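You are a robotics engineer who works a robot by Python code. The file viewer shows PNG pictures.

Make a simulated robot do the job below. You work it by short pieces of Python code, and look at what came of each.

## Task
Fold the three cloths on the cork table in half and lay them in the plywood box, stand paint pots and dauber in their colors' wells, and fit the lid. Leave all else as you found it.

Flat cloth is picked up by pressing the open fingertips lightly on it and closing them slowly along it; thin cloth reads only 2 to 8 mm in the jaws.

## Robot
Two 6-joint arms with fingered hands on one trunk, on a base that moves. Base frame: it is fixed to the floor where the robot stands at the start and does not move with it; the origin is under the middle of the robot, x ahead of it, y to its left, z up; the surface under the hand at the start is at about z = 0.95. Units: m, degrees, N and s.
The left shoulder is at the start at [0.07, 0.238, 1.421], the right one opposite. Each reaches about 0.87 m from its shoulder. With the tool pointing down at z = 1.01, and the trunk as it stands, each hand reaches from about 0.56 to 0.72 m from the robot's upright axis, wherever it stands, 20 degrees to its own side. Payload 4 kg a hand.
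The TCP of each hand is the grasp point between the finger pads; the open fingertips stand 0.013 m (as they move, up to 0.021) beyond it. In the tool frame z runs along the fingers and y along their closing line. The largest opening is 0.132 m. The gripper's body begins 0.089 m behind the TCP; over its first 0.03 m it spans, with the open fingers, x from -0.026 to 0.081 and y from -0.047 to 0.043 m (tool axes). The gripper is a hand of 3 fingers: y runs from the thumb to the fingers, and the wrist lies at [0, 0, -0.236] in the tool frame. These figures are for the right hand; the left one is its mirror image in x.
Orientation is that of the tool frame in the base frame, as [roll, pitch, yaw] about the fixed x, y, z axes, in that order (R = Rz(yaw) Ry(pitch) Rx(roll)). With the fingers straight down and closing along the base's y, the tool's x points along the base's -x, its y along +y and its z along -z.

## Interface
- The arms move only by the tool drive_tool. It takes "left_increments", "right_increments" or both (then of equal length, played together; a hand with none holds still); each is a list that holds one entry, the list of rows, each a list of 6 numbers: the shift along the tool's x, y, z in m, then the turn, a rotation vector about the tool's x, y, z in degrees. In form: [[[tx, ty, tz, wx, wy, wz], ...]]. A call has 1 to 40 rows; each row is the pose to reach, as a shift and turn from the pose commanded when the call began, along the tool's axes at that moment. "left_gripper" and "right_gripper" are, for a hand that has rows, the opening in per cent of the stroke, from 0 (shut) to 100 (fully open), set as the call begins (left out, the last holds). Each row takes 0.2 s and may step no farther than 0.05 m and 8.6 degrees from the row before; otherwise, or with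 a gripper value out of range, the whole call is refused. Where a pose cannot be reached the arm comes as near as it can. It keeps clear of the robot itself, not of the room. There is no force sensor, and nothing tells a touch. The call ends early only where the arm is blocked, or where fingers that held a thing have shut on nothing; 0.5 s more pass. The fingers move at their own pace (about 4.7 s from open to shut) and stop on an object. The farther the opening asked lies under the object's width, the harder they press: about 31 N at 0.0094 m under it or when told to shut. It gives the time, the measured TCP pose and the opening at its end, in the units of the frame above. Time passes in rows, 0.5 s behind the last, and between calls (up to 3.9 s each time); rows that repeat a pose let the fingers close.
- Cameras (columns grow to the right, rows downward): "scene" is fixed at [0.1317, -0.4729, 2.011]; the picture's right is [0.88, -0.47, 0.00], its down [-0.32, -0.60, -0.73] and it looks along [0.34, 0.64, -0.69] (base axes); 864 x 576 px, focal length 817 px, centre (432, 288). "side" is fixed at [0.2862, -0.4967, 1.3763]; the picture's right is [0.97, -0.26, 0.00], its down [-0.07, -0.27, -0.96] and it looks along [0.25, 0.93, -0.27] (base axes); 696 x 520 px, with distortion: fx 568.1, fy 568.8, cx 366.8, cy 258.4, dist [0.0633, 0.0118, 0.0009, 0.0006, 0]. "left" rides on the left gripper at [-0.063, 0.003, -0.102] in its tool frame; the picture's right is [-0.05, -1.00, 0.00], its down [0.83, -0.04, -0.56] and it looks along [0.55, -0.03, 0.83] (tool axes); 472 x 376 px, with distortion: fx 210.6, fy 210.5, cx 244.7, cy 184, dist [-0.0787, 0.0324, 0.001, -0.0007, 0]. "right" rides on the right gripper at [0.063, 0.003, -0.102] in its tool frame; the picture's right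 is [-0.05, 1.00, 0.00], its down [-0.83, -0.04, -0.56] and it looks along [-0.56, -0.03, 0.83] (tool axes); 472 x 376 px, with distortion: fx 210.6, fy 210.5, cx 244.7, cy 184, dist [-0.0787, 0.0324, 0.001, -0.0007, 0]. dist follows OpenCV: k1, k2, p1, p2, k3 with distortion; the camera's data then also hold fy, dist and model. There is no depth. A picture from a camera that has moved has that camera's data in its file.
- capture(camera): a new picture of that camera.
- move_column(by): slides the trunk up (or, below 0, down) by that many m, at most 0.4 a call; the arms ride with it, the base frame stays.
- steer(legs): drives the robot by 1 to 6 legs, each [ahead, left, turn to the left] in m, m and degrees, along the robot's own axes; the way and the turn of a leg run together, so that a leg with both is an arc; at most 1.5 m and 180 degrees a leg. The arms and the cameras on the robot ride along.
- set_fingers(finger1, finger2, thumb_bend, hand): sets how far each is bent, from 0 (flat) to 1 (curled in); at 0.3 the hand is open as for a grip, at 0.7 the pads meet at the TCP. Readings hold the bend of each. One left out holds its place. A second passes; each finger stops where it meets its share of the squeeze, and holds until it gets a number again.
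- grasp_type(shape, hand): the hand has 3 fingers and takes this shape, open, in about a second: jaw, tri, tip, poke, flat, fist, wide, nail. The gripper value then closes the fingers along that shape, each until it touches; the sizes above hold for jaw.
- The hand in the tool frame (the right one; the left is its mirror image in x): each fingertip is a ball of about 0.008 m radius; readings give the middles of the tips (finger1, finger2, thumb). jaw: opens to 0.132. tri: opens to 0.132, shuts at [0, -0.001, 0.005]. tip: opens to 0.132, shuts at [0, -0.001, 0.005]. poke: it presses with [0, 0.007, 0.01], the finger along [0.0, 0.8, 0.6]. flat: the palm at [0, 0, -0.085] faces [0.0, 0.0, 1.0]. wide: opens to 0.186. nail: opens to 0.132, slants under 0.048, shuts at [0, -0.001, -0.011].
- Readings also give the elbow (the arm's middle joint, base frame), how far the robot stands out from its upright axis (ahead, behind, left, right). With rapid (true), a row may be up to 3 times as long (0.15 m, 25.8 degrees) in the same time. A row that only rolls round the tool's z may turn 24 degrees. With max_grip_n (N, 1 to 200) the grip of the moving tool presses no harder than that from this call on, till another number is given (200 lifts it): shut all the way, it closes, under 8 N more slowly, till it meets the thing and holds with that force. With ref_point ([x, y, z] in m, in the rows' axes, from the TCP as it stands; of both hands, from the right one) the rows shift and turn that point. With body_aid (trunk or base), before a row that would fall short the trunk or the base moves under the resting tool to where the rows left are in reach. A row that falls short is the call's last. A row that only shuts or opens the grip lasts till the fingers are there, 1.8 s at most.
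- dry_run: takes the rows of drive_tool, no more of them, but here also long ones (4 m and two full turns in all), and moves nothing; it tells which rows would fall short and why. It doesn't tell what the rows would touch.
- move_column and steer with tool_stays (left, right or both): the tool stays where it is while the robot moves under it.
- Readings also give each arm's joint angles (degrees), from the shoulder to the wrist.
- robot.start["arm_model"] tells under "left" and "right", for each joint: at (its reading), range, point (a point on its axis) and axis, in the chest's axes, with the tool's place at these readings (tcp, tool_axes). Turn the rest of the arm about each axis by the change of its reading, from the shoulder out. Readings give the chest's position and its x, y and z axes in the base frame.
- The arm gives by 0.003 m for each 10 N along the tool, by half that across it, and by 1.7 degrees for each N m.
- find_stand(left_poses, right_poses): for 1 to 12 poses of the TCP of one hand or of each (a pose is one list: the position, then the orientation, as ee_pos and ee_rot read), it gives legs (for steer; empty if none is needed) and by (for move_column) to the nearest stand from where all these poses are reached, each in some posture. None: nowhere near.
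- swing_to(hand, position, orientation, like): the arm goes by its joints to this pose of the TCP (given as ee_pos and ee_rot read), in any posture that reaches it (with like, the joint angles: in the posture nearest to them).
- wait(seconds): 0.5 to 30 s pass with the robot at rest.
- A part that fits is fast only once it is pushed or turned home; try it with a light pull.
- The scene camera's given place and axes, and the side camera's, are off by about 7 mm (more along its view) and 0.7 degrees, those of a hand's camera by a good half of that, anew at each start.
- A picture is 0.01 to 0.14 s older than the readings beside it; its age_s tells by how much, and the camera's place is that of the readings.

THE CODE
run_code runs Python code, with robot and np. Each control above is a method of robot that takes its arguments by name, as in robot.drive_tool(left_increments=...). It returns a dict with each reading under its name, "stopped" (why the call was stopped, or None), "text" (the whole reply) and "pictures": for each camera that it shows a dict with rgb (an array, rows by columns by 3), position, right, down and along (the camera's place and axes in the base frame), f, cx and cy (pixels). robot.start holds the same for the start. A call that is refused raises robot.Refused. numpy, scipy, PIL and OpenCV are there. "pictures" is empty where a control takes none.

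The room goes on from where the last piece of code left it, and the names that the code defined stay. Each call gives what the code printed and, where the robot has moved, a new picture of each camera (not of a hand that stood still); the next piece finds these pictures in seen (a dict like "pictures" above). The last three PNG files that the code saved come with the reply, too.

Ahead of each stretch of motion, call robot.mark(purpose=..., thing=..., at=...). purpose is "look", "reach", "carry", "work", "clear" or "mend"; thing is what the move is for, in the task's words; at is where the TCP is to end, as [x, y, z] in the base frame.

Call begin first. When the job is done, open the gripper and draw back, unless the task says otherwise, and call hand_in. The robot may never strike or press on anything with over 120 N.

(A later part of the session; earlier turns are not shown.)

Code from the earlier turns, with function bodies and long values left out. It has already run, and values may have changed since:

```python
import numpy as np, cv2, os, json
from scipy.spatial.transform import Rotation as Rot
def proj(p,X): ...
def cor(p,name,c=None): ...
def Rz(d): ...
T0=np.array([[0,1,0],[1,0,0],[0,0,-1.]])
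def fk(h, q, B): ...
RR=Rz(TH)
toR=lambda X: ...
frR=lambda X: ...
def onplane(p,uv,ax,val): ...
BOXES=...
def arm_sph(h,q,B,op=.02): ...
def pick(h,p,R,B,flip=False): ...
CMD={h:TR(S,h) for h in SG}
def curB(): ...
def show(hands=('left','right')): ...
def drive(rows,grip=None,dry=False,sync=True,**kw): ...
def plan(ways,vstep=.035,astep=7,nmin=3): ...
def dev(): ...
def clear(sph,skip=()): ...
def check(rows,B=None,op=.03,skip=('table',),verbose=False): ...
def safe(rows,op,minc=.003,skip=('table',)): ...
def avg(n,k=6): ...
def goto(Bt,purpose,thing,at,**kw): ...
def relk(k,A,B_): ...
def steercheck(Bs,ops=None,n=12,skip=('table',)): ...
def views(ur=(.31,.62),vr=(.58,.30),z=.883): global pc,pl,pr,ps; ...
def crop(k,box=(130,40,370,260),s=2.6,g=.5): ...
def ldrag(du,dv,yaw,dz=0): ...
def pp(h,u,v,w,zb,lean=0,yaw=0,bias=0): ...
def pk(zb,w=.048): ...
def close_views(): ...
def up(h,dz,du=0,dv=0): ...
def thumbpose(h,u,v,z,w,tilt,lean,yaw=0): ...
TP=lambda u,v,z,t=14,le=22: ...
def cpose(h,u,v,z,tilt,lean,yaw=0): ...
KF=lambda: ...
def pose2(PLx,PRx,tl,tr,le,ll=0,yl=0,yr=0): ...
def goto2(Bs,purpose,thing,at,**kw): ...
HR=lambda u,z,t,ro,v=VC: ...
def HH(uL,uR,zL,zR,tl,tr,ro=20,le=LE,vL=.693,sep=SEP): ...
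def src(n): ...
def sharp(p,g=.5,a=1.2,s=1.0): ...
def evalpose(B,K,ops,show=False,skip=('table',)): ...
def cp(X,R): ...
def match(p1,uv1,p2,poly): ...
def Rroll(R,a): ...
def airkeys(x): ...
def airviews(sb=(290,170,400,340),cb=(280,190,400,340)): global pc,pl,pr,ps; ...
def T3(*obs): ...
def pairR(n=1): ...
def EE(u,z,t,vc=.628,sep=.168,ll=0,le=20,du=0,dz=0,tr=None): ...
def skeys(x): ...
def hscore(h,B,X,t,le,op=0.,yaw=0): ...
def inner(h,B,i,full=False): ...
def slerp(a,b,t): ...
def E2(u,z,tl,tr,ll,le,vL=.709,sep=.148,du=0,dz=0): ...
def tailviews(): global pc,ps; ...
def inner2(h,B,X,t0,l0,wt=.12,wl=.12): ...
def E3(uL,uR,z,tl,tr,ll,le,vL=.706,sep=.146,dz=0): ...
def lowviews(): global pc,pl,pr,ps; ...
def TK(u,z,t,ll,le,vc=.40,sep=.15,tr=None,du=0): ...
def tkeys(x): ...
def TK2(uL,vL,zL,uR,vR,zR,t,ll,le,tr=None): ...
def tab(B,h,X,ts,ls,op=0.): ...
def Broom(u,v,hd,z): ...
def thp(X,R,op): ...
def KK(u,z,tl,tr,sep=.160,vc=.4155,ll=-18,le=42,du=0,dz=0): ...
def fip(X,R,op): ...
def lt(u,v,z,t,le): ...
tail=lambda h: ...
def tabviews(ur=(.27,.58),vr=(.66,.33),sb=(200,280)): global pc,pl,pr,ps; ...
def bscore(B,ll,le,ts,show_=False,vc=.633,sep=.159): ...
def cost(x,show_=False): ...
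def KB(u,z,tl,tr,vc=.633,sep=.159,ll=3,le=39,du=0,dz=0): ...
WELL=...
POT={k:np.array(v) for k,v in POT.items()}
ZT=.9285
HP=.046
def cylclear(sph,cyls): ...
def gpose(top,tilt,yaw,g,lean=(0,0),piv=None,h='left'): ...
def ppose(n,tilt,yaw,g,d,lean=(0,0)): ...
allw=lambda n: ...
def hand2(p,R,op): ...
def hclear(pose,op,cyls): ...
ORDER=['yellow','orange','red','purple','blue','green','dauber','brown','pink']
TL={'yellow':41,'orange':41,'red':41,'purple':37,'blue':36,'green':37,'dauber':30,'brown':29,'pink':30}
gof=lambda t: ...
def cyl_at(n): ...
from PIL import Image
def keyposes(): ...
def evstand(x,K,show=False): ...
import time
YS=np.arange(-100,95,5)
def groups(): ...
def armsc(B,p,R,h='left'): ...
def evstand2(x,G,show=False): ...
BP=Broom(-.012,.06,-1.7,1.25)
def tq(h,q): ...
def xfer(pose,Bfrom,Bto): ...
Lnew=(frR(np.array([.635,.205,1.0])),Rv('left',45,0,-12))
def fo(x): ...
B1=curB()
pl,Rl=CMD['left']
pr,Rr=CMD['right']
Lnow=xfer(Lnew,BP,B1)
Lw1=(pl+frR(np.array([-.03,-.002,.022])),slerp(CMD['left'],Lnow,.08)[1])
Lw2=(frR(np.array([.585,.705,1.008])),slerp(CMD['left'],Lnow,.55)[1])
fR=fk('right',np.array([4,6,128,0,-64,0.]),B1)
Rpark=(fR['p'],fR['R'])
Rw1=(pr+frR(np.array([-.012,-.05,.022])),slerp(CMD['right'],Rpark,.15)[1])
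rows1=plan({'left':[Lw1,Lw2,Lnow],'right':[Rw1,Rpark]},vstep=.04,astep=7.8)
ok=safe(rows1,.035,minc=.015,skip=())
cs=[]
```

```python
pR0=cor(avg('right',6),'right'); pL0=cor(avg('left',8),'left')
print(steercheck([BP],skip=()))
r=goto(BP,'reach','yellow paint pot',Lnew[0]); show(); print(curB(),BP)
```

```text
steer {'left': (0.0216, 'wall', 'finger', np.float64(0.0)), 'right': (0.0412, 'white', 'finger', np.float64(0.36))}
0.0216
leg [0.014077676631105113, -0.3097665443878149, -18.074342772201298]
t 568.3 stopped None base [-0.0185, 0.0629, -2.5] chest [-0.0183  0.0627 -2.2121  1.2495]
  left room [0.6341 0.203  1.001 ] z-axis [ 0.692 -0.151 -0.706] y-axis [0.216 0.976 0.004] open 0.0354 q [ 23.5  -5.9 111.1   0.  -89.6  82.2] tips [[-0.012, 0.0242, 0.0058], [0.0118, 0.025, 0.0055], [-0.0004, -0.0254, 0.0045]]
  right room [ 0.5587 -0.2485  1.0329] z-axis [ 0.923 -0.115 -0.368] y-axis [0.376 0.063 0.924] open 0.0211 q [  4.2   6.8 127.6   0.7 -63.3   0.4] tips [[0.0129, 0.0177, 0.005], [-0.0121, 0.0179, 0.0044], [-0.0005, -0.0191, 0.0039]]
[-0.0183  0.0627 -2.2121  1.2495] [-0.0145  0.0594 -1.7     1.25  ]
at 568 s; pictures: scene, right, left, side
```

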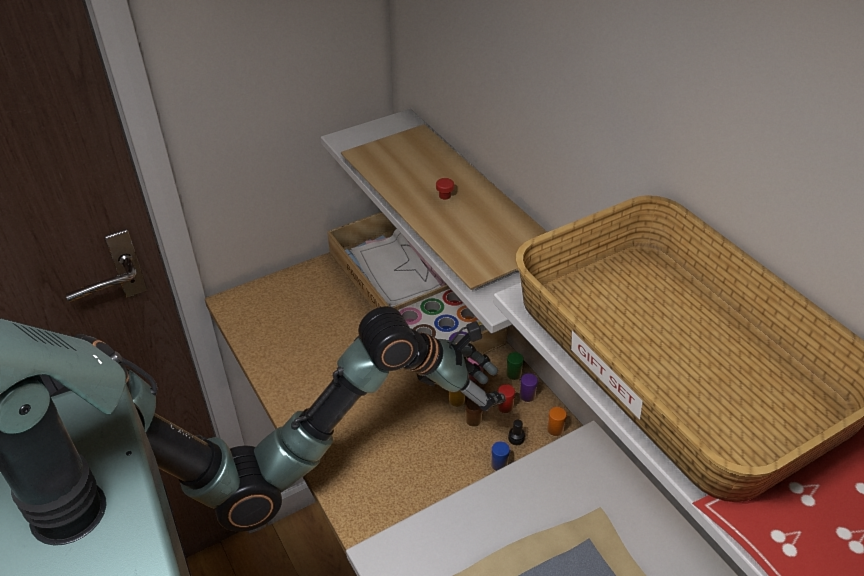

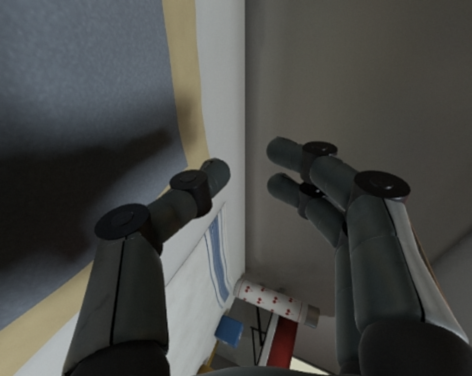

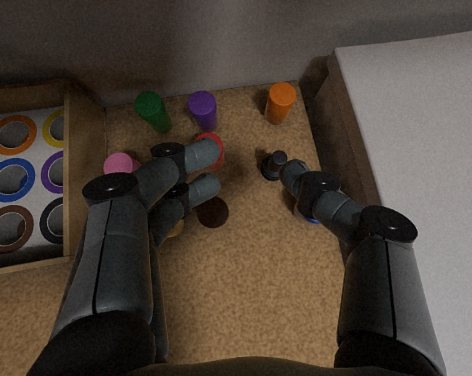

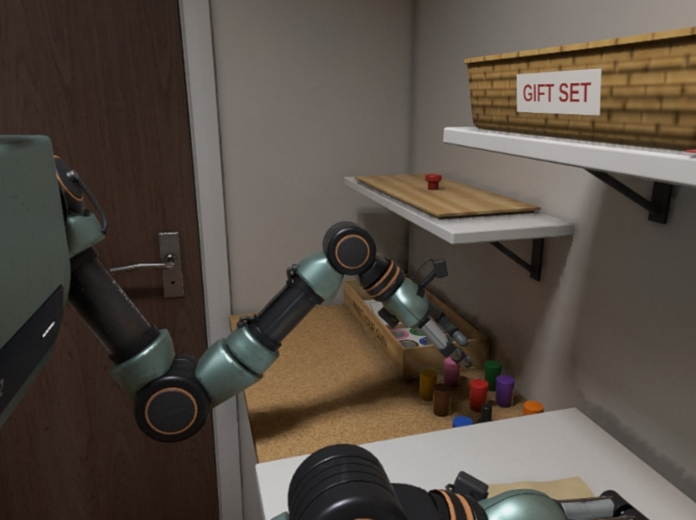

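```python
def circ(c,z,r,n=40):
    a=np.linspace(0,2*np.pi,n); return frR(np.c_[c[0]+r*np.cos(a),c[1]+r*np.sin(a),np.full(n,z)])
def ovl(p,box,s,fn,g=.6,extra=(),pots=None,wells=True):
    x0,y0,x1,y1=box; im=(255*(p['rgb'][y0:y1,x0:x1]/255.)**g).astype(np.uint8)
    im=cv2.resize(im,None,fx=s,fy=s,interpolation=cv2.INTER_CUBIC)
    def dr(X,col):
        uv=proj(p,X); uv=(uv-[x0,y0]+.5)*s-.5
        for a in uv:
            if np.all(np.abs(a)<5000): cv2.circle(im,(int(round(a[0])),int(round(a[1]))),1,col,-1)
    for n in (POT if pots is None else pots):
        dr(circ(POT[n],ZT,.014 if n!='dauber' else .007),(0,255,255))
    if wells:
        for n in WELL: dr(circ(WELL[n],.9108,.0155),(0,255,0))
    for X in extra: dr(X,(255,0,255))
    Image.fromarray(im).save(fn)
pL1=cor(avg('left',10),'left')
ovl(pL1,(0,70,340,260),4,'z1.png'); ovl(pR0,(70,20,240,220),5,'z2.png',g=.8)
```

```text
at 568 s; pictures: z1.png, z2.png
```

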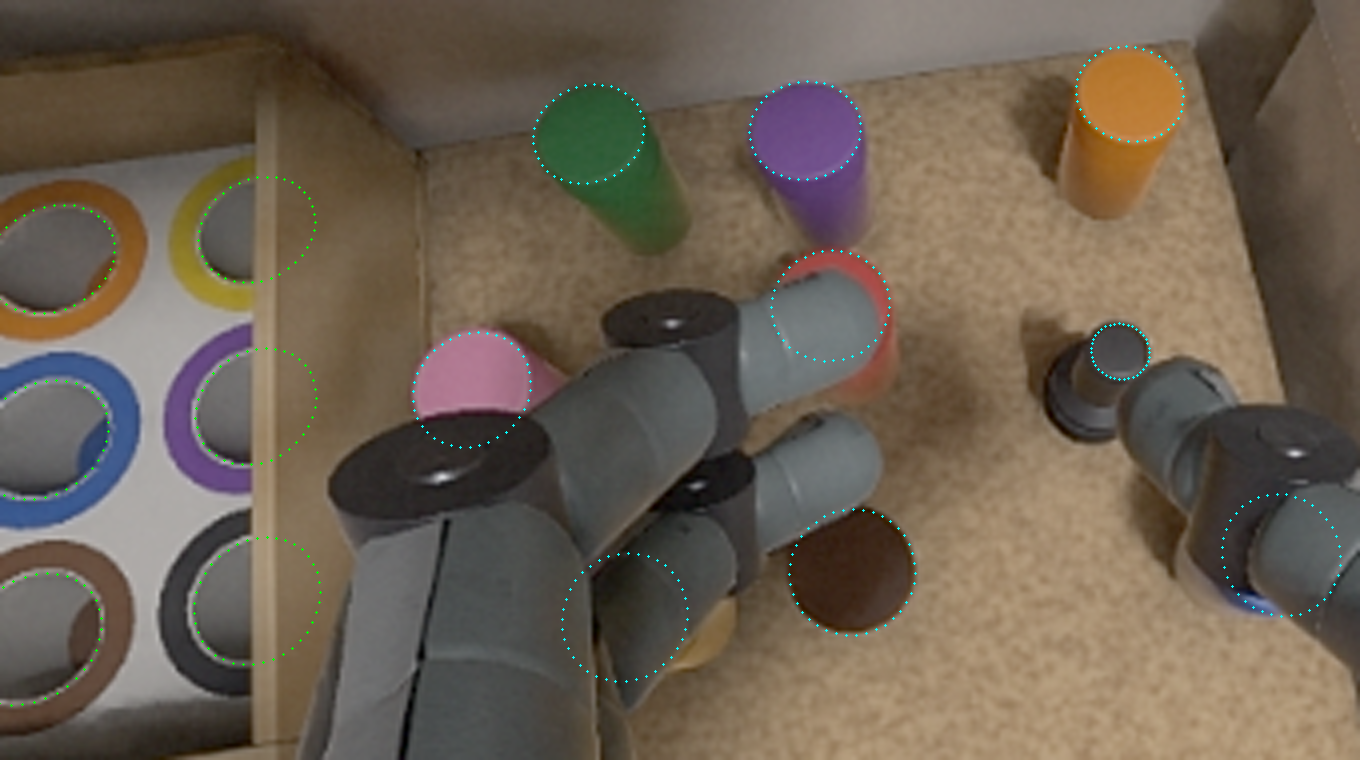

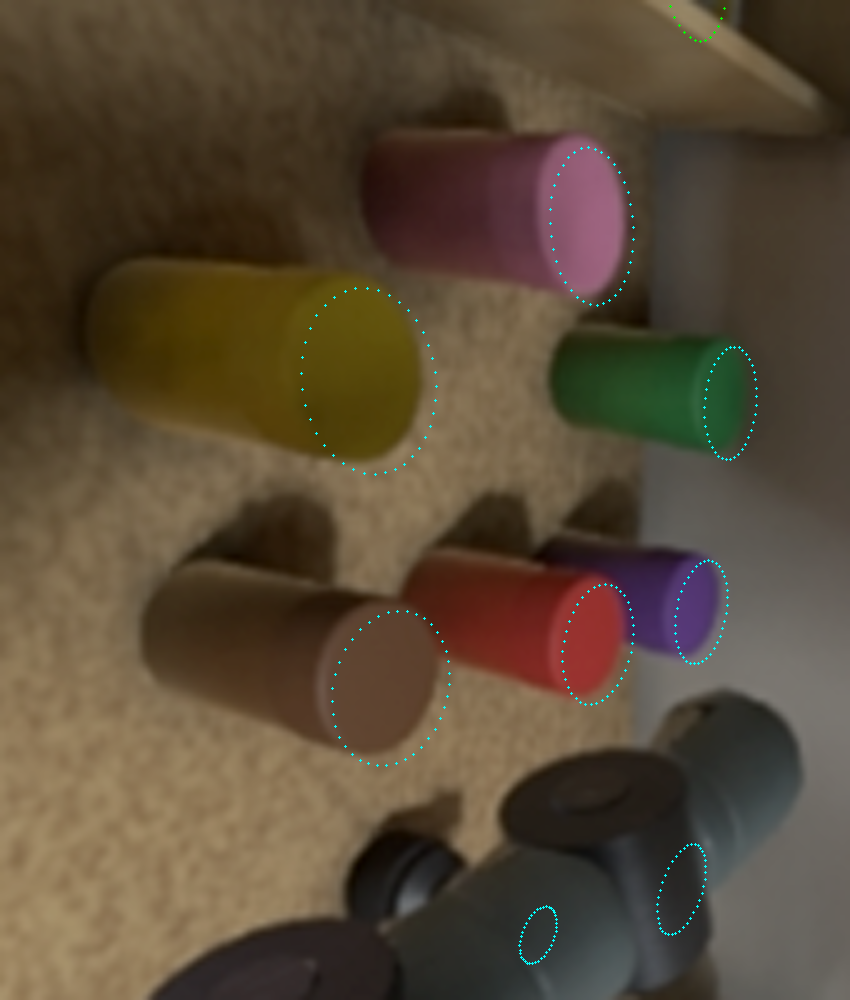

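```python
from scipy.optimize import minimize
from scipy.interpolate import PchipInterpolator
BASE0=Rz(90)@T0
def P2T(X):
    """X rows: u,v,z (TCP, room), yaw, tilt, lean_u, lean_v -> room p,R arrays"""
    X=np.atleast_2d(X); r=np.radians(X[:,3:])
    R=(Rot.from_rotvec(np.c_[-r[:,3],r[:,2],0*r[:,0]])*Rot.from_euler('ZY',np.c_[r[:,0],-r[:,1]])).as_matrix()@BASE0
    return X[:,:3],R
def toPose(x):
    p,R=P2T(x); return frR(p[0]),RR@R[0]
def Xof(pose,yaw,tilt,lean=(0,0)): return np.r_[toR(pose[0]),yaw,tilt,lean]
def Xcur():
    p,R=CMD['left']; Rr_=RR.T@R; f=lambda a:Rot.from_matrix(P2T(np.r_[0,0,0,a[0],a[1],a[2]*np.array([-np.sin(np.radians(a[0])),np.cos(np.radians(a[0]))])])[1][0].T@Rr_).as_rotvec()
    from scipy.optimize import least_squares
    a=least_squares(f,[0,40,0]).x
    return np.r_[toR(p),a[0],a[1],a[2]*np.array([-np.sin(np.radians(a[0])),np.cos(np.radians(a[0]))])]
def handpts(op):
    s=hand2(np.zeros(3),np.eye(3),op)+[(np.array([a,b,-.2364]),.039,'wrist') for a,b in((0,.02),(0,-.02),(.012,.014),(-.012,.014),(.012,-.014),(-.012,-.014))]
    return np.array([x[0] for x in s]),np.array([x[1] for x in s]),[x[2] for x in s]
def potpts(n,t,g):
    R=P2T(np.r_[0,0,0,0,t,0,0])[1][0]; a=np.linspace(0,2*np.pi,13)[:-1]
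    prof=((0,.014),(.015,.0135),(.03,.0128),(HP,.012)) if n!='dauber' else ((0,.007),(.028,.013),(HP,.013))
    X=np.vstack([np.c_[r*np.cos(a),r*np.sin(a),np.full(12,g-d)] for d,r in prof])
    return X@R+np.array([0,.0006,.0045])
def dist(X,r,cyls,skip=()):
    """X (N,M,3) room -> min clearance per N, and names"""
    D=[];nm=[]
    for n,(lo,hi) in BOXES.items():
        if n in skip or n in('door','handle','frame'): continue
        d=np.linalg.norm(np.maximum(0,np.maximum(np.array(lo)-X,X-np.array(hi))),axis=-1)-np.maximum(0,np.minimum(X-np.array(lo),np.array(hi)-X).min(-1))
        if n in('br1','br2'):
            dd=((1.100+(.772-X[...,0])*.74)-X[...,2])/1.244; dv=np.maximum(0,np.maximum(lo[1]-X[...,1],X[...,1]-hi[1])); d=np.maximum(d,np.hypot(np.maximum(dd,0),dv))
        D.append((d-r).min(1)); nm.append(n)
    for n,(c,zt,rad) in cyls.items():
        a=np.linalg.norm(X[...,:2]-c,axis=-1)-rad; b=X[...,2]-zt
        D.append((np.hypot(np.maximum(a,0),np.maximum(b,0))+np.minimum(0,np.maximum(a,b))-r).min(1)); nm.append(n)
    D=np.array(D); return D.min(0),[nm[i] for i in D.argmin(0)]
def pclear(Xs,H,pot,cyls):
    p,R=P2T(Xs); c,nm=dist(p[:,None]+np.einsum('nij,mj->nmi',R,H[0]),H[1],cyls)
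    if pot is not None:
        c2,nm2=dist(p[:,None]+np.einsum('nij,mj->nmi',R,pot),0,cyls,skip=('table','shelf','knob','upper','br1','br2','wall'))
        nm=[a if x<y else 'pot:'+b for a,b,x,y in zip(nm,nm2,c,c2)]; c=np.minimum(c,c2)
    return c,nm
WT=np.array([1,1,1,.0016,.003,.003,.003])
def xcurve(W):
    W=np.array(W); d=np.r_[0,np.cumsum(np.sqrt(np.linalg.norm(np.diff(W,axis=0)*WT,axis=1))+1e-6)]
    return PchipInterpolator(d/d[-1],W)
def optpath(head,mid,tail,H,pot,cyls,want=.009,free=(0,1,2,3),it=700):
    mid=np.array(mid,float); T=np.linspace(0,1,44); free=list(free); sc=np.array([.01,.01,.01,8,4,3,3])[free]
    c0=pclear(np.array([head[0],tail[-1]]),H,pot,cyls)[0]
    def W(x):
        m=mid.copy(); m[:,free]+=x.reshape(len(m),-1)*sc; return list(head)+list(m)+list(tail)
    def cost(x):
        X=xcurve(W(x))(T); c,_=pclear(X,H,pot,cyls); dX=np.diff(X,axis=0)*WT; ds=np.linalg.norm(dX,axis=1); s=np.r_[0,np.cumsum(ds)]
        tg=np.minimum(want,np.minimum(c0[0]+.15*s,c0[1]+.15*(s[-1]-s))); t=dX/(ds[:,None]+1e-9)
        return s[-1]+60*np.maximum(0,tg-c).max()+8*np.maximum(0,tg-c).sum()+.03*(np.diff(t,axis=0)**2).sum()+1e-4*(x@x)
    r=minimize(cost,np.zeros(len(mid)*len(free)),method='Powell',options=dict(maxfev=it,xtol=.05,ftol=1e-3))
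    return W(r.x)
def torows(W,H,pot,cyls,vmax=.036,verbose=True,vend=.004):
    f=xcurve(W); T=np.linspace(0,1,300); X=f(T); c,nm=pclear(X,H,pot,cyls); p,R=P2T(X)
    ds=np.linalg.norm(np.diff(p,axis=0),axis=1); da=np.degrees(np.linalg.norm((Rot.from_matrix(R[1:])*Rot.from_matrix(R[:-1]).inv()).as_rotvec(),axis=1))
    e=np.maximum(ds,da*.036/7.5); s=np.r_[0,np.cumsum(e)]
    v=np.clip(.004+2.0*c,.008,vmax); v[0]=.004; v[-1]=vend
    for i in range(1,len(v)): v[i]=min(v[i],np.sqrt(v[i-1]**2+2*.011*e[i-1]))
    for i in range(len(v)-2,-1,-1): v[i]=min(v[i],np.sqrt(v[i+1]**2+2*.009*e[i]))
    tt=np.r_[0,np.cumsum(e/((v[1:]+v[:-1])/2))]; n=int(np.ceil(tt[-1])); Xr=f(np.interp(np.arange(1,n+1)/n*tt[-1],tt,T))
    # lagged path
    Z=np.vstack([X[0],Xr,Xr[-1],Xr[-1]]); Zi=np.array([np.interp(np.arange(0,len(Z)-1,.125),np.arange(len(Z)),z) for z in Z.T]).T; y=Zi[0].copy(); Y=[]
    for z in Zi: y=y+(z-y)*(1-np.exp(-.025/.15)); Y.append(y)
    cl,nl=pclear(np.array(Y),H,pot,cyls)
    if verbose:
        cr,nr=pclear(Xr,H,pot,cyls)
        print(n,'rows; min',round(c.min(),4),nm[c.argmin()],'lagged',round(cl.min(),4),nl[cl.argmin()])
        if verbose>1:
            for x,a,b in zip(Xr,cr,nr): print('   ',x[:3].round(4),x[3:].round(1),round(a,4),b)
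    return {'left':[toPose(x) for x in Xr]},min(c.min(),cl.min())
def Xpick(n,y): t=TL[n]; return Xof(gpose([*POT[n],ZT],t,y,gof(t)),y,t)
def Xplace(n,y,d,lean=(0,0),dref=None):
    t=TL[n]; dref=d if dref is None else dref; P=ppose(n,t,y,gof(t),dref,lean); x=Xof(P,y,t,lean)
    ax=Rot.from_rotvec(np.radians([-lean[1],lean[0],0])).as_matrix()[:,2]; x[:3]+=ax*(dref-d); return x
print(np.abs(toPose(Xplace('yellow',-47,.016,(-5.9,2)))[1]-ppose('yellow',41,-47,gof(41),.016,(-5.9,2))[1]).max(), Xcur().round(3))
n='yellow'; cy=cyl_at(n); cyp=dict(cy); cyp[n]=(POT[n],ZT,.014); H=handpts(.035)
for y in (-13,-12,-11,-10,-9,-8,-7): print(y,pclear(Xpick(n,y),H,None,cy),pclear(Xpick(n,y),H,None,cyp))
```

```text
3.3306690738754696e-16 [  0.634   0.203   1.001 -12.487  45.1    -0.046  -0.207]
-13 (array([0.0025]), ['bfront']) (array([0.0025]), ['bfront'])
-12 (array([0.0035]), ['brown']) (array([0.0035]), ['brown'])
-11 (array([0.0031]), ['brown']) (array([0.0031]), ['brown'])
-10 (array([0.0027]), ['brown']) (array([0.0027]), ['brown'])
-9 (array([0.0023]), ['brown']) (array([0.0023]), ['brown'])
-8 (array([0.002]), ['brown']) (array([0.002]), ['brown'])
-7 (array([0.0016]), ['brown']) (array([0.0016]), ['brown'])
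at 568 s; pictures: none, as the robot has not moved
```

```python
def up(x,dz,du=0,dv=0,**k):
    y=x.copy(); y[:3]+=[du,dv,dz]
    if 'yaw' in k: y[3]=k['yaw']
    if 'tilt' in k: y[4]=k['tilt']
    return y
def mix(a,b,t): return a+(b-a)*t
n='yellow'; xp=Xpick(n,-12); x0=Xcur(); H=handpts(.035)
t0=time.time()
W=optpath([x0],[up(mix(x0,xp,.7),.015),up(xp,.022)],[xp],H,None,cyp); print(time.time()-t0)
rows,c=torows(W,H,None,cyp,verbose=2); print(safe(rows,.035,minc=-1,skip=()))
```

```text
2.3623275756835938
8 rows; min 0.0035 brown lagged 0.0035 yellow
    [0.6287 0.2082 0.9976] [-12.3  44.9  -0.   -0.2] 0.0442 shelf
    [0.6177 0.2195 0.9901] [-12.   44.5  -0.   -0.2] 0.0419 brown
    [0.6026 0.2377 0.978 ] [-11.6  43.9  -0.   -0.1] 0.0325 yellow
    [0.5888 0.2621 0.9618] [-11.3  42.8  -0.   -0.1] 0.0204 yellow
    [0.5954 0.2822 0.9498] [-12.   41.4  -0.   -0. ] 0.0145 yellow
    [0.6108 0.2865 0.94  ] [-12.5  41.    0.    0. ] 0.0068 yellow
    [0.616  0.2862 0.9272] [-12.3  41.    0.    0. ] 0.0045 yellow
    [0.6176 0.2857 0.92  ] [-12.  41.   0.   0.] 0.0035 brown
  rows 8 {'left': [(0.0036, 'bright', 'finger', 7), (6.7, 0, array([ 22.,  -5., 112.,   1., -90.,  82.]))]} between (0.3291, 'finger', 'cam', 0)
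True
at 568 s; pictures: scene, side
```

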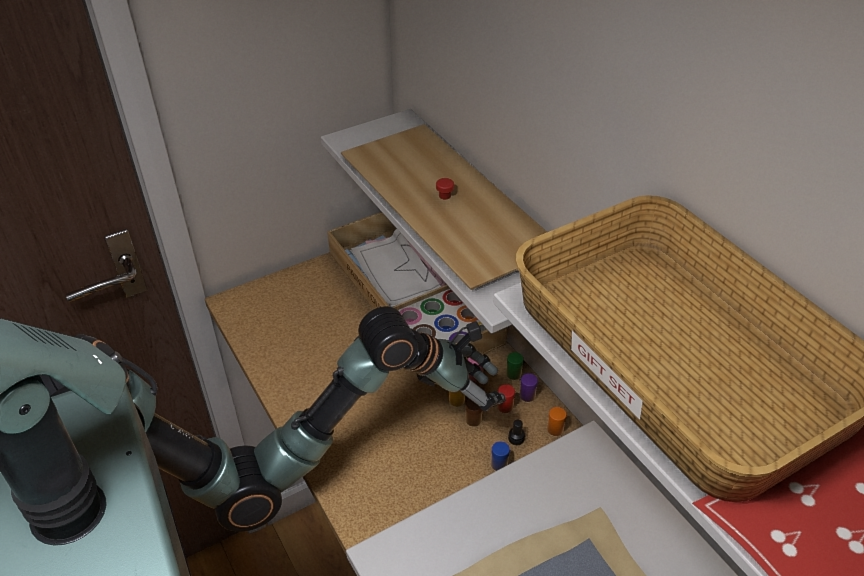

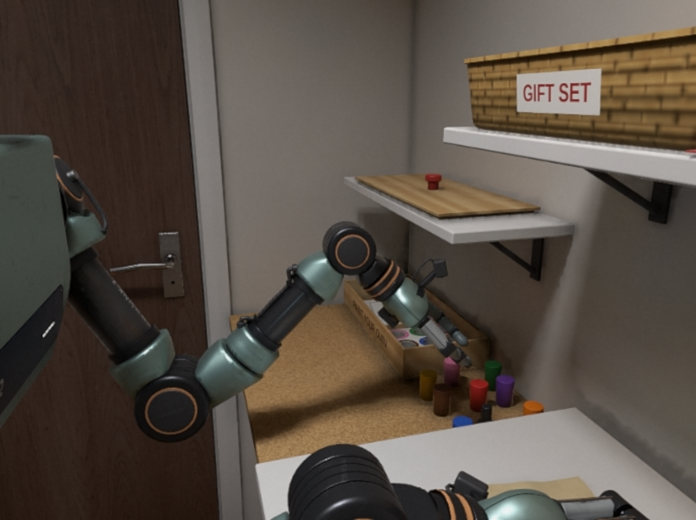

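```python
def torows(W,H,pot,cyls,vmax=.036,verbose=True,vend=.004,v0=.004):
    f=xcurve(W); T=np.linspace(0,1,300); X=f(T); c,nm=pclear(X,H,pot,cyls); p,R=P2T(X)
    ds=np.linalg.norm(np.diff(p,axis=0),axis=1); da=np.degrees(np.linalg.norm((Rot.from_matrix(R[1:])*Rot.from_matrix(R[:-1]).inv()).as_rotvec(),axis=1))
    e=np.maximum(ds,da*.036/7.5); s=np.r_[0,np.cumsum(e)]
    v=np.clip(.003+1.5*c,.007,vmax); v[0]=v0; v[-1]=vend
    for i in range(1,len(v)): v[i]=min(v[i],np.sqrt(v[i-1]**2+2*.010*e[i-1]))
    for i in range(len(v)-2,-1,-1): v[i]=min(v[i],np.sqrt(v[i+1]**2+2*.007*e[i]))
    tt=np.r_[0,np.cumsum(e/((v[1:]+v[:-1])/2))]; n=int(np.ceil(tt[-1])); Xr=f(np.interp(np.arange(1,n+1)/n*tt[-1],tt,T))
    Z=np.vstack([X[0],Xr,Xr[-1],Xr[-1]]); Zi=np.array([np.interp(np.arange(0,len(Z)-1,.125),np.arange(len(Z)),z) for z in Z.T]).T; y=Zi[0].copy(); Y=[]
    for z in Zi: y=y+(z-y)*(1-np.exp(-.025/.15)); Y.append(y)
    cl,nl=pclear(np.array(Y),H,pot,cyls)
    if verbose:
        cr,nr=pclear(Xr,H,pot,cyls)
        print(n,'rows; min',round(c.min(),4),nm[c.argmin()],'lagged',round(cl.min(),4),nl[cl.argmin()])
        if verbose>1:
            for x,a,b in zip(Xr,cr,nr): print('   ',x[:3].round(4),x[3:].round(1),round(a,4),b)
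    return {'left':[toPose(x) for x in Xr]},min(c.min(),cl.min())
xa=up(xp,.024,-.008,.001)
W=[x0,np.r_[.606,.258,.968,-12,42.5,0,0],xa]
rows,c=torows(W,H,None,cyp,verbose=2)
if c>.005 and safe(rows,.035,minc=.003,skip=()):
    robot.mark(purpose='reach',thing='yellow paint pot',at=[float(v) for v in toPose(xp)[0]])
    r=drive(rows,sync=False); show(); dev()
    p=cor(avg('left',8),'left'); ovl(p,(120,80,380,300),4,'z1.png')
```

```text
7 rows; min 0.0068 yellow lagged 0.0063 yellow
    [0.6298 0.2088 0.998 ] [-12.4  44.8  -0.   -0.2] 0.0434 shelf
    [0.6215 0.2208 0.9914] [-12.3  44.3  -0.   -0.1] 0.0432 brown
    [0.6108 0.2395 0.9804] [-12.1  43.4  -0.   -0. ] 0.0331 yellow
    [0.606  0.2587 0.9675] [-12.   42.5   0.    0. ] 0.0194 yellow
    [0.6064 0.273  0.9564] [-12.   41.7   0.    0. ] 0.0094 yellow
    [0.608  0.2822 0.9484] [-12.   41.2   0.    0. ] 0.0068 yellow
    [0.6096 0.2867 0.944 ] [-12.  41.   0.   0.] 0.0081 yellow
  rows 7 {'left': [(0.0141, 'bright', 'finger', 6), (7.1, 0, array([ 23.,  -5., 112.,   1., -90.,  83.]))]} between (0.3301, 'finger', 'cam', 0)
t 570.6 stopped None base [-0.0184, 0.0629, -2.5] chest [-0.0184  0.0645 -2.2006  1.2495]
  left room [0.6102 0.2871 0.9427] z-axis [ 0.645 -0.14  -0.751] y-axis [ 0.208  0.978 -0.003] open 0.0354 q [ 15.4  13.6 111.7  17.2 -85.1  89.1] tips [[-0.012, 0.0242, 0.0058], [0.0118, 0.025, 0.0055], [-0.0004, -0.0254, 0.0045]]
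  right room [ 0.5588 -0.2468  1.0333] z-axis [ 0.923 -0.113 -0.368] y-axis [0.376 0.063 0.924] open 0.0211 q [  4.2   6.7 127.6   0.7 -63.3   0.4] tips [[0.0129, 0.0177, 0.005], [-0.0121, 0.0179, 0.0044], [-0.0005, -0.0191, 0.0039]]
   left meas-cmd mm [ 0.6  0.4 -1.3] deg [-0.2 -0.3 -0. ] tips [[0.6278, 0.3081, 0.9462], [0.6102, 0.3126, 0.9307], [0.6081, 0.2616, 0.9396]]
   right meas-cmd mm [0.1 1.7 0.4] deg [-0.  -0.   0.1] tips [[0.5711, -0.2335, 1.0465], [0.5686, -0.2582, 1.0495], [0.5551, -0.249, 1.0143]]
at 571 s; pictures: scene, left, side, z1.png
```

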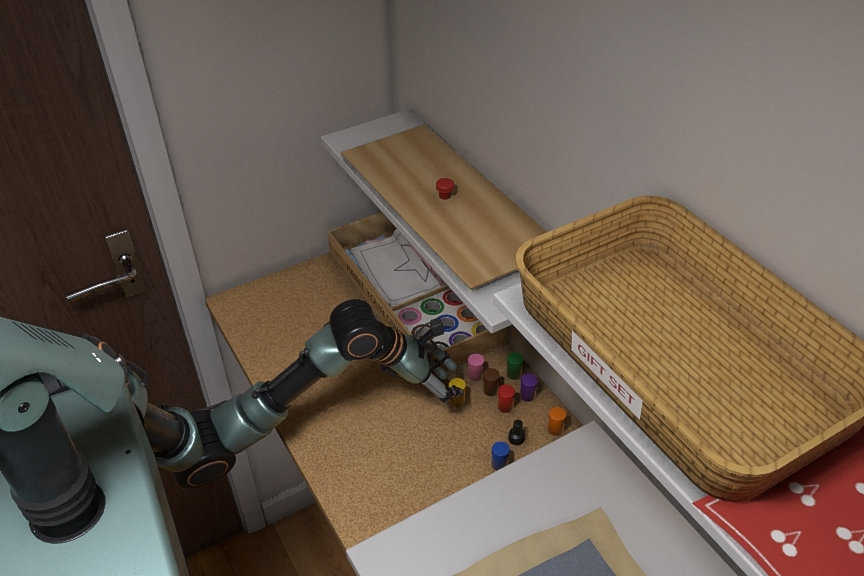

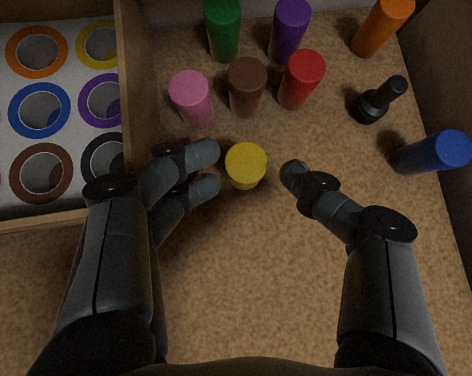

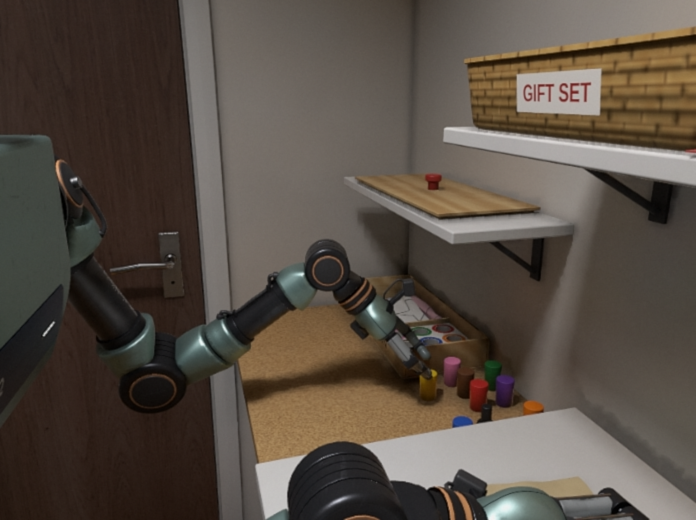

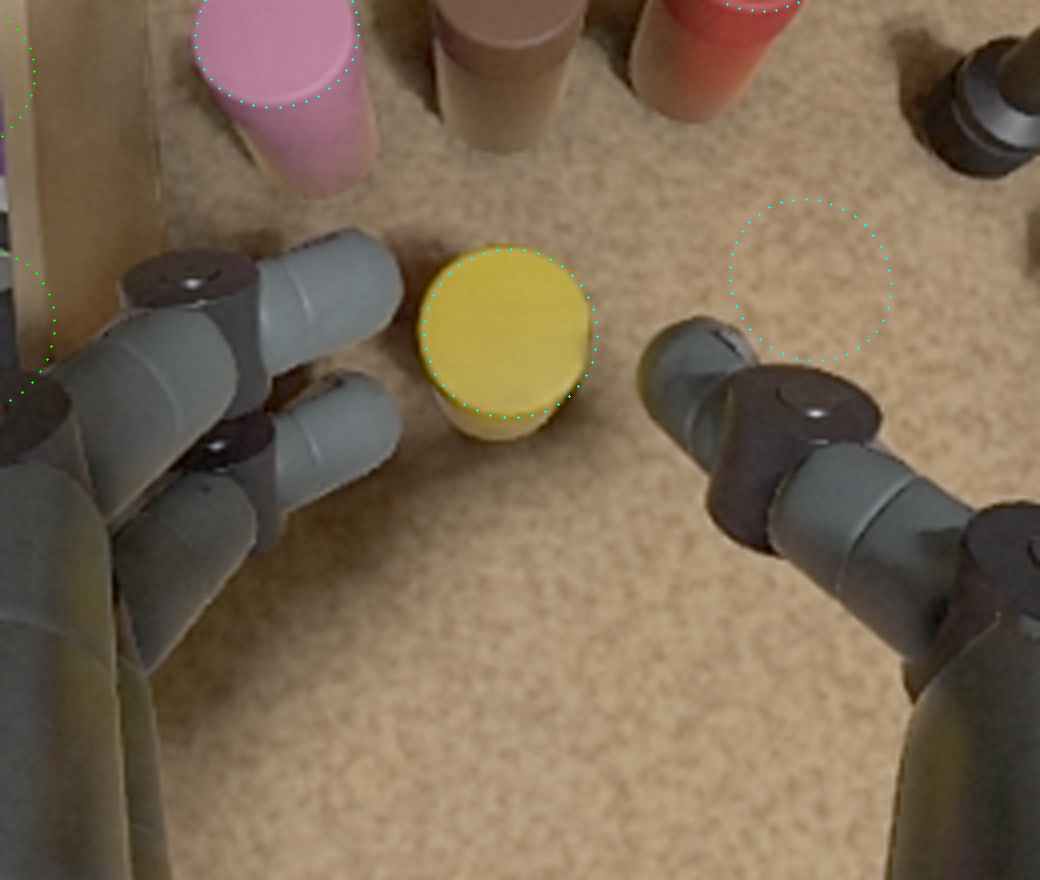

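```python
pL2=p
def fittop(p,n,c0,z=ZT,r=.014):
    """fit top circle by edge strength"""
    im=cv2.GaussianBlur(p['rgb'].astype(np.float32),(0,0),.6); im=np.log(im+8)
    from scipy.ndimage import map_coordinates
    def sc(c):
        a=proj(p,circ(c,z,r-.0009,48)); b=proj(p,circ(c,z,r+.0009,48))
        A=np.array([map_coordinates(im[...,k],[a[:,1],a[:,0]],order=1,mode='nearest') for k in range(3)]); Bq=np.array([map_coordinates(im[...,k],[b[:,1],b[:,0]],order=1,mode='nearest') for k in range(3)])
        return np.sqrt(np.linalg.norm(A-Bq,axis=0)).mean()
    G=[(sc(c0+np.array([a,b])),a,b) for a in np.arange(-.004,.0041,.0005) for b in np.arange(-.004,.0041,.0005)]
    s,a,b=max(G); return c0+np.array([a,b]),round(float(s),2)
b0=onplane(p,(246.5,74),2,ZT)[:2]; print(b0)
for m in POT:
    c0=b0 if m=='brown' else POT[m]
    c,s=fittop(p,m,c0,r=.014 if m!='dauber' else .007); print(m,c.round(4),((c-POT[m])*1000).round(1),s)
POT['brown']=fittop(p,'brown',b0)[0]
ovl(p,(0,0,472,230),3,'z1.png')
sc_=cor(avg('scene',4),'scene'); ovl(sc_,(380,270,600,490),4,'z2.png',g=.8)
```

```text
[0.6836 0.2758]
yellow [0.6211 0.2867] [0.5 1. ] 1.03
pink [0.6795 0.3172] [0.5 0.5] 0.85
green [0.7404 0.2856] [-1.  1.] 0.62
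brown [0.6836 0.2753] [61.5 40.9] 0.87
red [0.6854 0.2316] [0. 1.] 0.93
purple [0.7326 0.2317] [-0.5  1. ] 0.66
blue [0.6096 0.1378] [0.5 0.5] 0.89
orange [0.7301 0.1476] [-1.   0.5] 0.78
dauber [0.6633 0.1659] [0.5 1.5] 1.08
at 571 s; pictures: z1.png, z2.png
```

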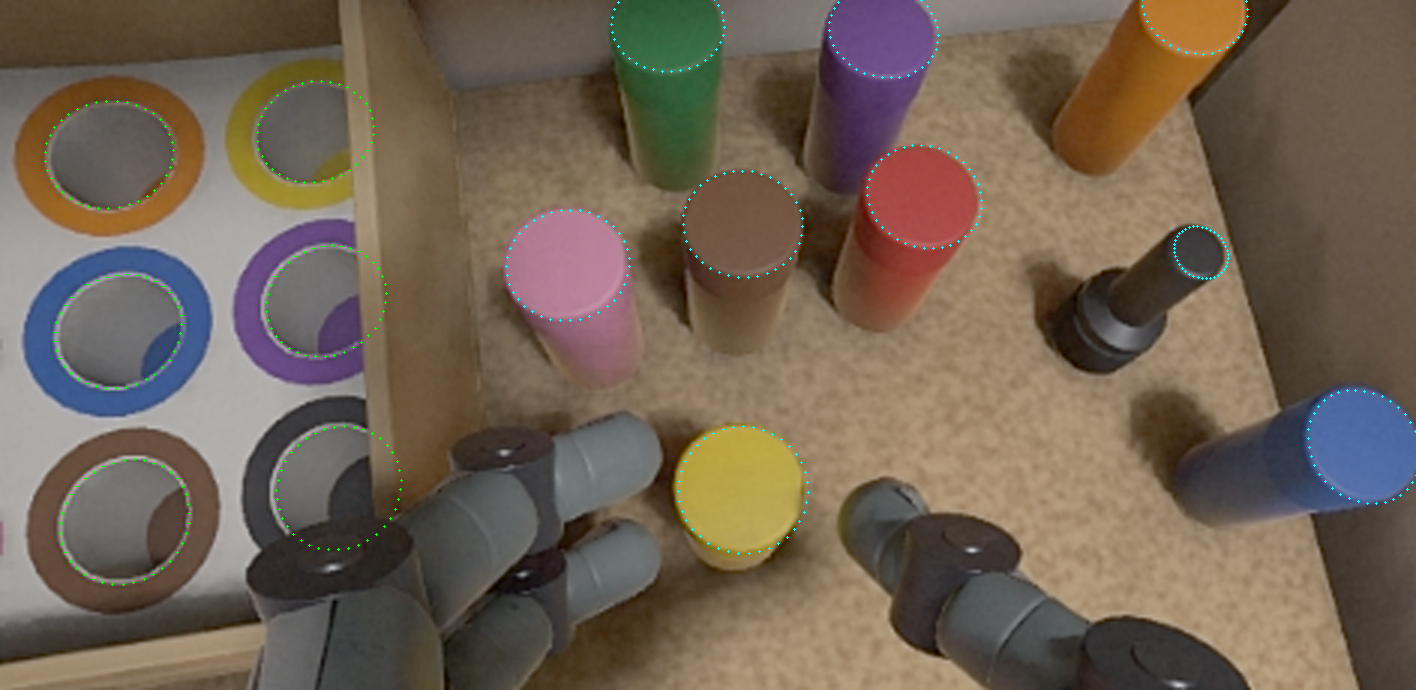

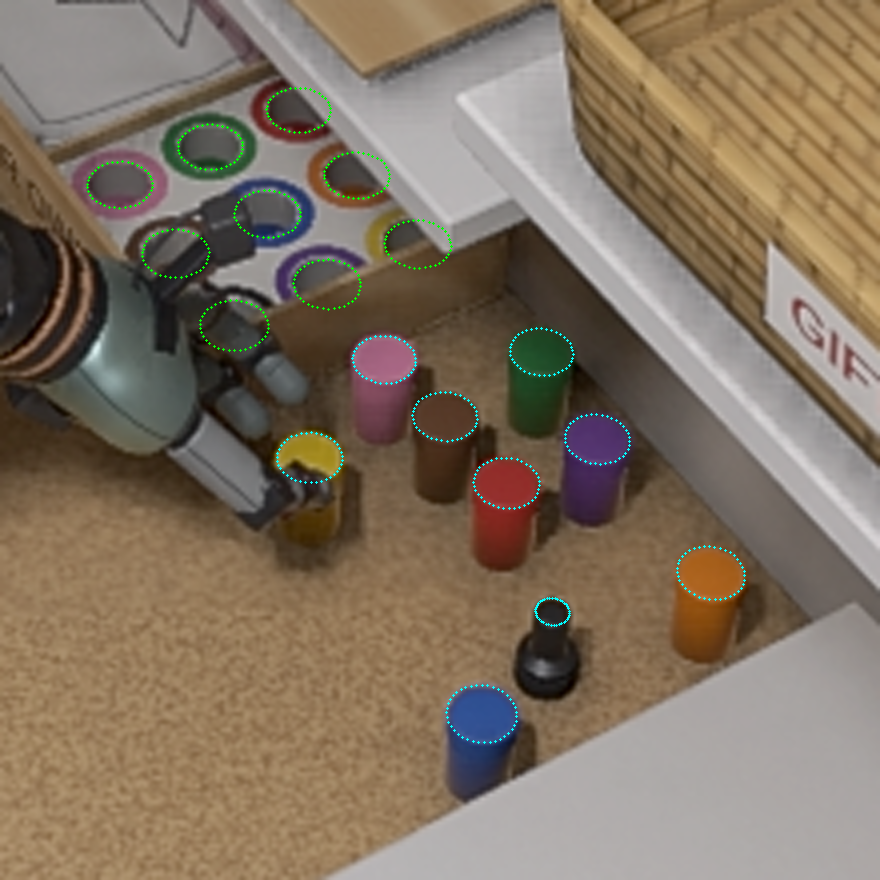

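```python
for m in POT:
    if m!='brown': POT[m]=POT[m]+np.array([0,.0005])
POT['yellow']=np.array([.621,.2865]); POT['brown']=np.array([.6836,.275])
def ctab(n,cy,t=None,op=None):
    t=TL[n] if t is None else t; H=handpts(op or (.035 if n!='dauber' else .026))
    X=np.array([Xof(gpose([*POT[n],ZT],t,y,gof(t)),y,t) for y in YS]); return pclear(X,H,None,cy)[0]
print('yaw    ',' '.join(f'{y:3d}' for y in YS))
for n in ORDER: print(f'{n:7s}',' '.join(f'{c*1000:3.0f}' for c in ctab(n,cyl_at(n))))
print('op .031')
for n in ORDER: print(f'{n:7s}',' '.join(f'{c*1000:3.0f}' for c in ctab(n,cyl_at(n),op=.031)))
```

```text
yaw     -100 -95 -90 -85 -80 -75 -70 -65 -60 -55 -50 -45 -40 -35 -30 -25 -20 -15 -10  -5   0   5  10  15  20  25  30  35  40  45  50  55  60  65  70  75  80  85  90
yellow   -6  -6  -4  -2   1  -1  -4  -5  -6  -7  -7  -7  -7  -7  -7  -7  -5  -0   5  11  14  15  17  19  19  19  19  19  19  19  19  19  17  15  11   8   6   3   1
orange  -38 -24 -14 -12  -9  -6  -2   1   5  10   9   8   7   8   9  11   7   3  -1  -4  -7 -10 -11 -11 -11 -11 -11 -11 -11 -11 -11 -11 -11  -9  -6  -5  -8 -12 -15
red      -6  -2  -3  -3  -3  -3  -2  -1  -2  -6 -10 -13 -13 -14 -16 -16 -14 -13  -9  -5  -5  -6  -6  -6  -6  -5  -4  -3  -2  -0   2   4   6   4   2   1  -1  -3  -5
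purple  -37 -25 -16 -14 -11  -9  -5  -2  -5  -8 -11 -11 -11 -11 -10  -7  -4  -0   3   3   1  -2  -3  -3  -3  -1   1   4   7  10  11  10   5   1  -3  -7 -11 -14 -17
blue     -3  -3  -2   0   3   6   9  10  11  12  14  15  15  10   6   1  -2  -5  -7  -9 -10 -12 -13 -14 -14 -14 -14 -14 -14 -13 -11 -10  -9  -9  -7  -6  -4  -5  -7
green   -46 -33 -24 -22 -20 -17 -14 -10  -7  -3  -3  -3  -3  -3  -3  -2  -2  -1   1   3   6   8   5   3   1   0   0   1   3  -0  -3  -6  -8  -9 -12 -16 -19 -23 -26
dauber  -11  -5   0   5  10  10  10  10  10  10  10  10  10  11  12  14  16  18  18  16  13  11  10   9   8   7   7   8   8  10  11  13  15  18  21  22  22  22  21
brown     8   8   8   8   8   8   8   6   3  -1  -4  -6  -9 -11 -12 -14 -14 -13 -11  -9  -6  -5  -6  -7  -8  -8  -7  -6  -5  -4  -2  -0   2   4   6   8   8   8   8
pink      1  -1  -4  -7 -10 -10 -12 -12 -13 -11 -10 -10 -11 -11 -10 -10 -11 -11 -10 -12 -13 -12 -10 -10 -10  -9  -8  -6  -4  -2   0   3   4   6   6   1  -4  -9 -14
op .031
yellow   -5  -4  -3  -1   2  -1  -3  -5  -6  -7  -7  -7  -7  -7  -7  -6  -4   0   6  11  15  16  18  19  19  19  19  19  19  19  19  19  19  16  13  10   7   5   3
orange  -38 -24 -13 -11  -8  -5  -2   2   6  10   9   8   8   8  10  12   8   4   0  -3  -7  -9 -11 -11 -11 -11 -11 -11 -11 -11 -11 -11 -11  -9  -6  -4  -8 -11 -14
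red      -5  -1  -2  -2  -1  -1  -0   0  -3  -7 -11 -13 -14 -14 -14 -14 -13 -12  -8  -5  -4  -5  -5  -5  -4  -3  -2  -2  -1   1   2   4   6   5   4   2   0  -2  -4
purple  -37 -25 -15 -13 -11  -8  -5  -2  -5  -8 -10 -11 -11 -11  -9  -6  -2   1   4   3   1  -1  -2  -2  -2   0   3   5   8  11  12  11   6   2  -3  -6 -10 -13 -16
blue     -2  -2  -0   2   4   7  11  12  12  13  15  17  16  11   6   2  -2  -5  -7  -9  -9 -10 -12 -13 -14 -14 -14 -14 -13 -12 -11  -9  -9  -9  -7  -6  -4  -5  -7
green   -46 -33 -23 -21 -19 -16 -13 -10  -6  -2  -3  -3  -3  -3  -3  -2  -1  -0   2   4   7   8   5   3   2   1   1   2   3  -1  -4  -5  -7  -8 -11 -15 -18 -22 -25
dauber  -11  -5   0   5  10  10  10  10  10  10  10  10  10  11  12  14  16  18  17  15  12  10   9   8   7   7   7   7   8   9  10  12  15  17  20  22  22  22  21
brown     8   8   8   8   8   8   8   5   1  -2  -5  -7  -9 -11 -11 -13 -13 -12 -11  -8  -5  -4  -5  -5  -6  -6  -6  -5  -4  -3  -2  -0   2   4   6   8   8   8   8
pink      1  -1  -4  -7 -10 -10 -12 -11 -13 -12 -11 -10 -10 -10 -10 -10 -10 -11 -12 -13 -12 -11 -10 -10  -9  -8  -7  -5  -3  -1   1   4   5   7   6   1  -4  -9 -14
at 571 s; pictures: none, as the robot has not moved
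```

```python
BN=curB(); NAMES=list(POT); TS=[27,30,33,37,41,45]; DS=np.arange(.004,.0241,.002)
def perobs(X,H,cyls):
    p,R=P2T(X); Q=p[:,None]+np.einsum('nij,mj->nmi',R,H[0]); o={'_':dist(Q,H[1],{})[0]}
    for n,(c,zt,rad) in cyls.items():
        a=np.linalg.norm(Q[...,:2]-c,axis=-1)-rad; b=Q[...,2]-zt
        o[n]=(np.hypot(np.maximum(a,0),np.maximum(b,0))+np.minimum(0,np.maximum(a,b))-H[1]).min(1)
    return o
TP={};TW={}; t0=time.time()
for n in NAMES:
    Hp=handpts(.034 if n!='dauber' else .026); Hw=handpts(.0275 if n!='dauber' else .017)
    for t in TS:
        g=gof(t); X=np.array([Xof(gpose([*POT[n],ZT],t,y,g),y,t) for y in YS])
        o=perobs(X,Hp,{m:(POT[m],ZT,.014 if m!='dauber' else .008) for m in NAMES if m!=n})
        o['arm']=np.array([armsc(BN,*toPose(x))[0] for x in X]); TP[n,t]=o
        X=np.array([Xof(ppose(n,t,y,g,d),y,t) for y in YS for d in DS])
        o=perobs(X,Hw,{m:(WELL[m],.934,.014 if m!='dauber' else .008) for m in NAMES if m!=n}); o={k:v.reshape(len(YS),len(DS)) for k,v in o.items()}
        # room to lift above the plate
        X2=np.array([Xof(ppose(n,t,y,g,-.006),y,t) for y in YS]); o['lift']=pclear(X2,Hw,None,{})[0]
        o['arm']=np.array([min(armsc(BN,*toPose(x))[0],armsc(BN,*toPose(up(x,-.02)))[0]) for x in X2]); TW[n,t]=o
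print(time.time()-t0)
def step(n,done):
    best=(-99,)
    rem=[m for m in NAMES if m!=n and m not in done]
    for t in TS:
        o=TP[n,t]; cp_=np.min([o['_']]+[o[m] for m in rem],0); cp_=np.where(o['arm']>9,cp_,-.02)
        w=TW[n,t]; cw=np.min([w['_']]+[w[m] for m in done],0); okd=np.cumprod(cw>=.0015,1).sum(1); d=np.where(okd>0,DS[np.maximum(okd-1,0)],0); d=np.where((w['arm']>9)&(w['lift']>.0015),d,-.01)
        if n=='yellow' and t==41: d[list(YS).index(-45)]=.016
        if n=='dauber' and t==30 and not({'brown'}&set(done)): d[list(YS).index(-35)]=max(.016,d[list(YS).index(-35)])
        U=(-np.maximum(0,.009-cp_)**2*1e5)[:,None]+(-np.maximum(0,.02-d)**2*2e4)[None]-np.abs(YS[:,None]-YS[None])*.012-(np.abs(YS+15)*.008)[:,None]-(np.abs(YS+15)*.004)[None]
        i,j=np.unravel_index(U.argmax(),U.shape)
        if U[i,j]>best[0]: best=(round(float(U[i,j]),2),t,int(YS[i]),round(float(cp_[i]),4),int(YS[j]),round(float(d[j]),3))
    return best
from functools import lru_cache
@lru_cache(None)
def dp(done):
    if len(done)==9: return (0,())
    o=[]
    for n in NAMES:
        if n in done: continue
        s=step(n,list(done)); v,seq=dp(tuple(sorted(done+(n,)))); o.append((s[0]+v,((n,s),)+seq))
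    return max(o)
for first in (('yellow',),()):
    v,seq=dp(first); print(v+(step('yellow',[])[0] if first else 0)); [print('  ',s) for s in seq]
```

```text
7.016607999801636
-11.579999999999998
   ('pink', (-4.35, 30, 65, 0.006, 5, 0.01))
   ('blue', (-0.62, 41, -40, 0.0159, -40, 0.016))
   ('dauber', (-0.56, 30, -35, 0.0097, -35, 0.016))
   ('orange', (-0.44, 41, -25, 0.0117, -25, 0.016))
   ('brown', (-0.75, 30, -40, 0.0081, -5, 0.02))
   ('red', (-1.02, 41, 10, 0.0186, 35, 0.016))
   ('green', (-1.86, 41, 50, 0.0077, 25, 0.014))
   ('purple', (-0.98, 41, -50, 0.0111, -65, 0.016))
-11.579999999999998
   ('yellow', (-1.0, 41, -5, 0.0107, -45, 0.016))
   ('pink', (-4.35, 30, 65, 0.006, 5, 0.01))
   ('blue', (-0.62, 41, -40, 0.0159, -40, 0.016))
   ('dauber', (-0.56, 30, -35, 0.0097, -35, 0.016))
   ('orange', (-0.44, 41, -25, 0.0117, -25, 0.016))
   ('brown', (-0.75, 30, -40, 0.0081, -5, 0.02))
   ('red', (-1.02, 41, 10, 0.0186, 35, 0.016))
   ('green', (-1.86, 41, 50, 0.0077, 25, 0.014))
   ('purple', (-0.98, 41, -50, 0.0111, -65, 0.016))
at 571 s; pictures: none, as the robot has not moved
```

```python
FR={'yellow':'purple','orange':'blue','red':'green'}
@lru_cache(None)
def dp2(done):
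    if len(done)==9: return (0,())
    o=[]
    for n in NAMES:
        if n in done: continue
        s=step(n,list(done)); pen=-3*(FR.get(n) in done)-.3*len(done)*(n in FR)*.3; v,seq=dp2(tuple(sorted(done+(n,)))); o.append((s[0]+v+pen,((n,s),)+seq))
    return max(o)
v,seq=dp2(('yellow',)); print(v); [print('  ',s) for s in seq]
for od in (ORDER,['yellow','orange','blue','dauber','pink','brown','red','green','purple'],['yellow','orange','red','blue','purple','dauber','pink','brown','green']):
    S=[(n,step(n,od[:i])) for i,n in enumerate(od)]; print(sum(s[1][0] for s in S)); [print('  ',s) for s in S]
```

```text
-11.18
   ('orange', (-0.44, 41, -25, 0.0117, -25, 0.016))
   ('pink', (-4.35, 30, 65, 0.006, 5, 0.01))
   ('dauber', (-0.62, 30, -20, 0.0093, -35, 0.016))
   ('brown', (-0.75, 30, -40, 0.0081, -5, 0.02))
   ('red', (-1.02, 41, 10, 0.0186, 35, 0.016))
   ('blue', (-0.62, 41, -40, 0.0159, -40, 0.016))
   ('green', (-1.86, 41, 50, 0.0077, 25, 0.014))
   ('purple', (-0.98, 41, -50, 0.0111, -65, 0.016))
-22.77
   ('yellow', (-1.0, 41, -5, 0.0107, -45, 0.016))
   ('orange', (-0.44, 41, -25, 0.0117, -25, 0.016))
   ('red', (-10.56, 45, -65, -0.0, 30, 0.014))
   ('purple', (-2.08, 41, 45, 0.0097, -50, 0.016))
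   ('blue', (-0.62, 41, -40, 0.0159, -40, 0.016))
   ('green', (-2.09, 41, 5, 0.0058, 35, 0.016))
   ('dauber', (-0.56, 30, -35, 0.0108, -35, 0.016))
   ('brown', (-1.07, 30, -70, 0.0087, -20, 0.02))
   ('pink', (-4.35, 30, 65, 0.006, 5, 0.01))
-11.58
   ('yellow', (-1.0, 41, -5, 0.0107, -45, 0.016))
   ('orange', (-0.44, 41, -25, 0.0117, -25, 0.016))
   ('blue', (-0.62, 41, -40, 0.0159, -40, 0.016))
   ('dauber', (-0.56, 30, -35, 0.0097, -35, 0.016))
   ('pink', (-4.35, 30, 65, 0.006, 5, 0.01))
   ('brown', (-0.75, 30, -40, 0.0081, -5, 0.02))
   ('red', (-1.02, 41, 10, 0.0186, 35, 0.016))
   ('green', (-1.86, 41, 50, 0.0077, 25, 0.014))
   ('purple', (-0.98, 41, -50, 0.0111, -65, 0.016))
-21.17
   ('yellow', (-1.0, 41, -5, 0.0107, -45, 0.016))
   ('orange', (-0.44, 41, -25, 0.0117, -25, 0.016))
   ('red', (-10.56, 45, -65, -0.0, 30, 0.014))
   ('blue', (-0.62, 41, -40, 0.0159, -40, 0.016))
   ('purple', (-2.32, 41, 45, 0.0097, -65, 0.016))
   ('dauber', (-0.56, 30, -35, 0.0108, -35, 0.016))
   ('pink', (-4.35, 30, 65, 0.006, 5, 0.01))
   ('brown', (-0.12, 30, -5, 0.0121, -5, 0.02))
   ('green', (-1.2, 41, 25, 0.0182, 25, 0.014))
at 571 s; pictures: none, as the robot has not moved
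```

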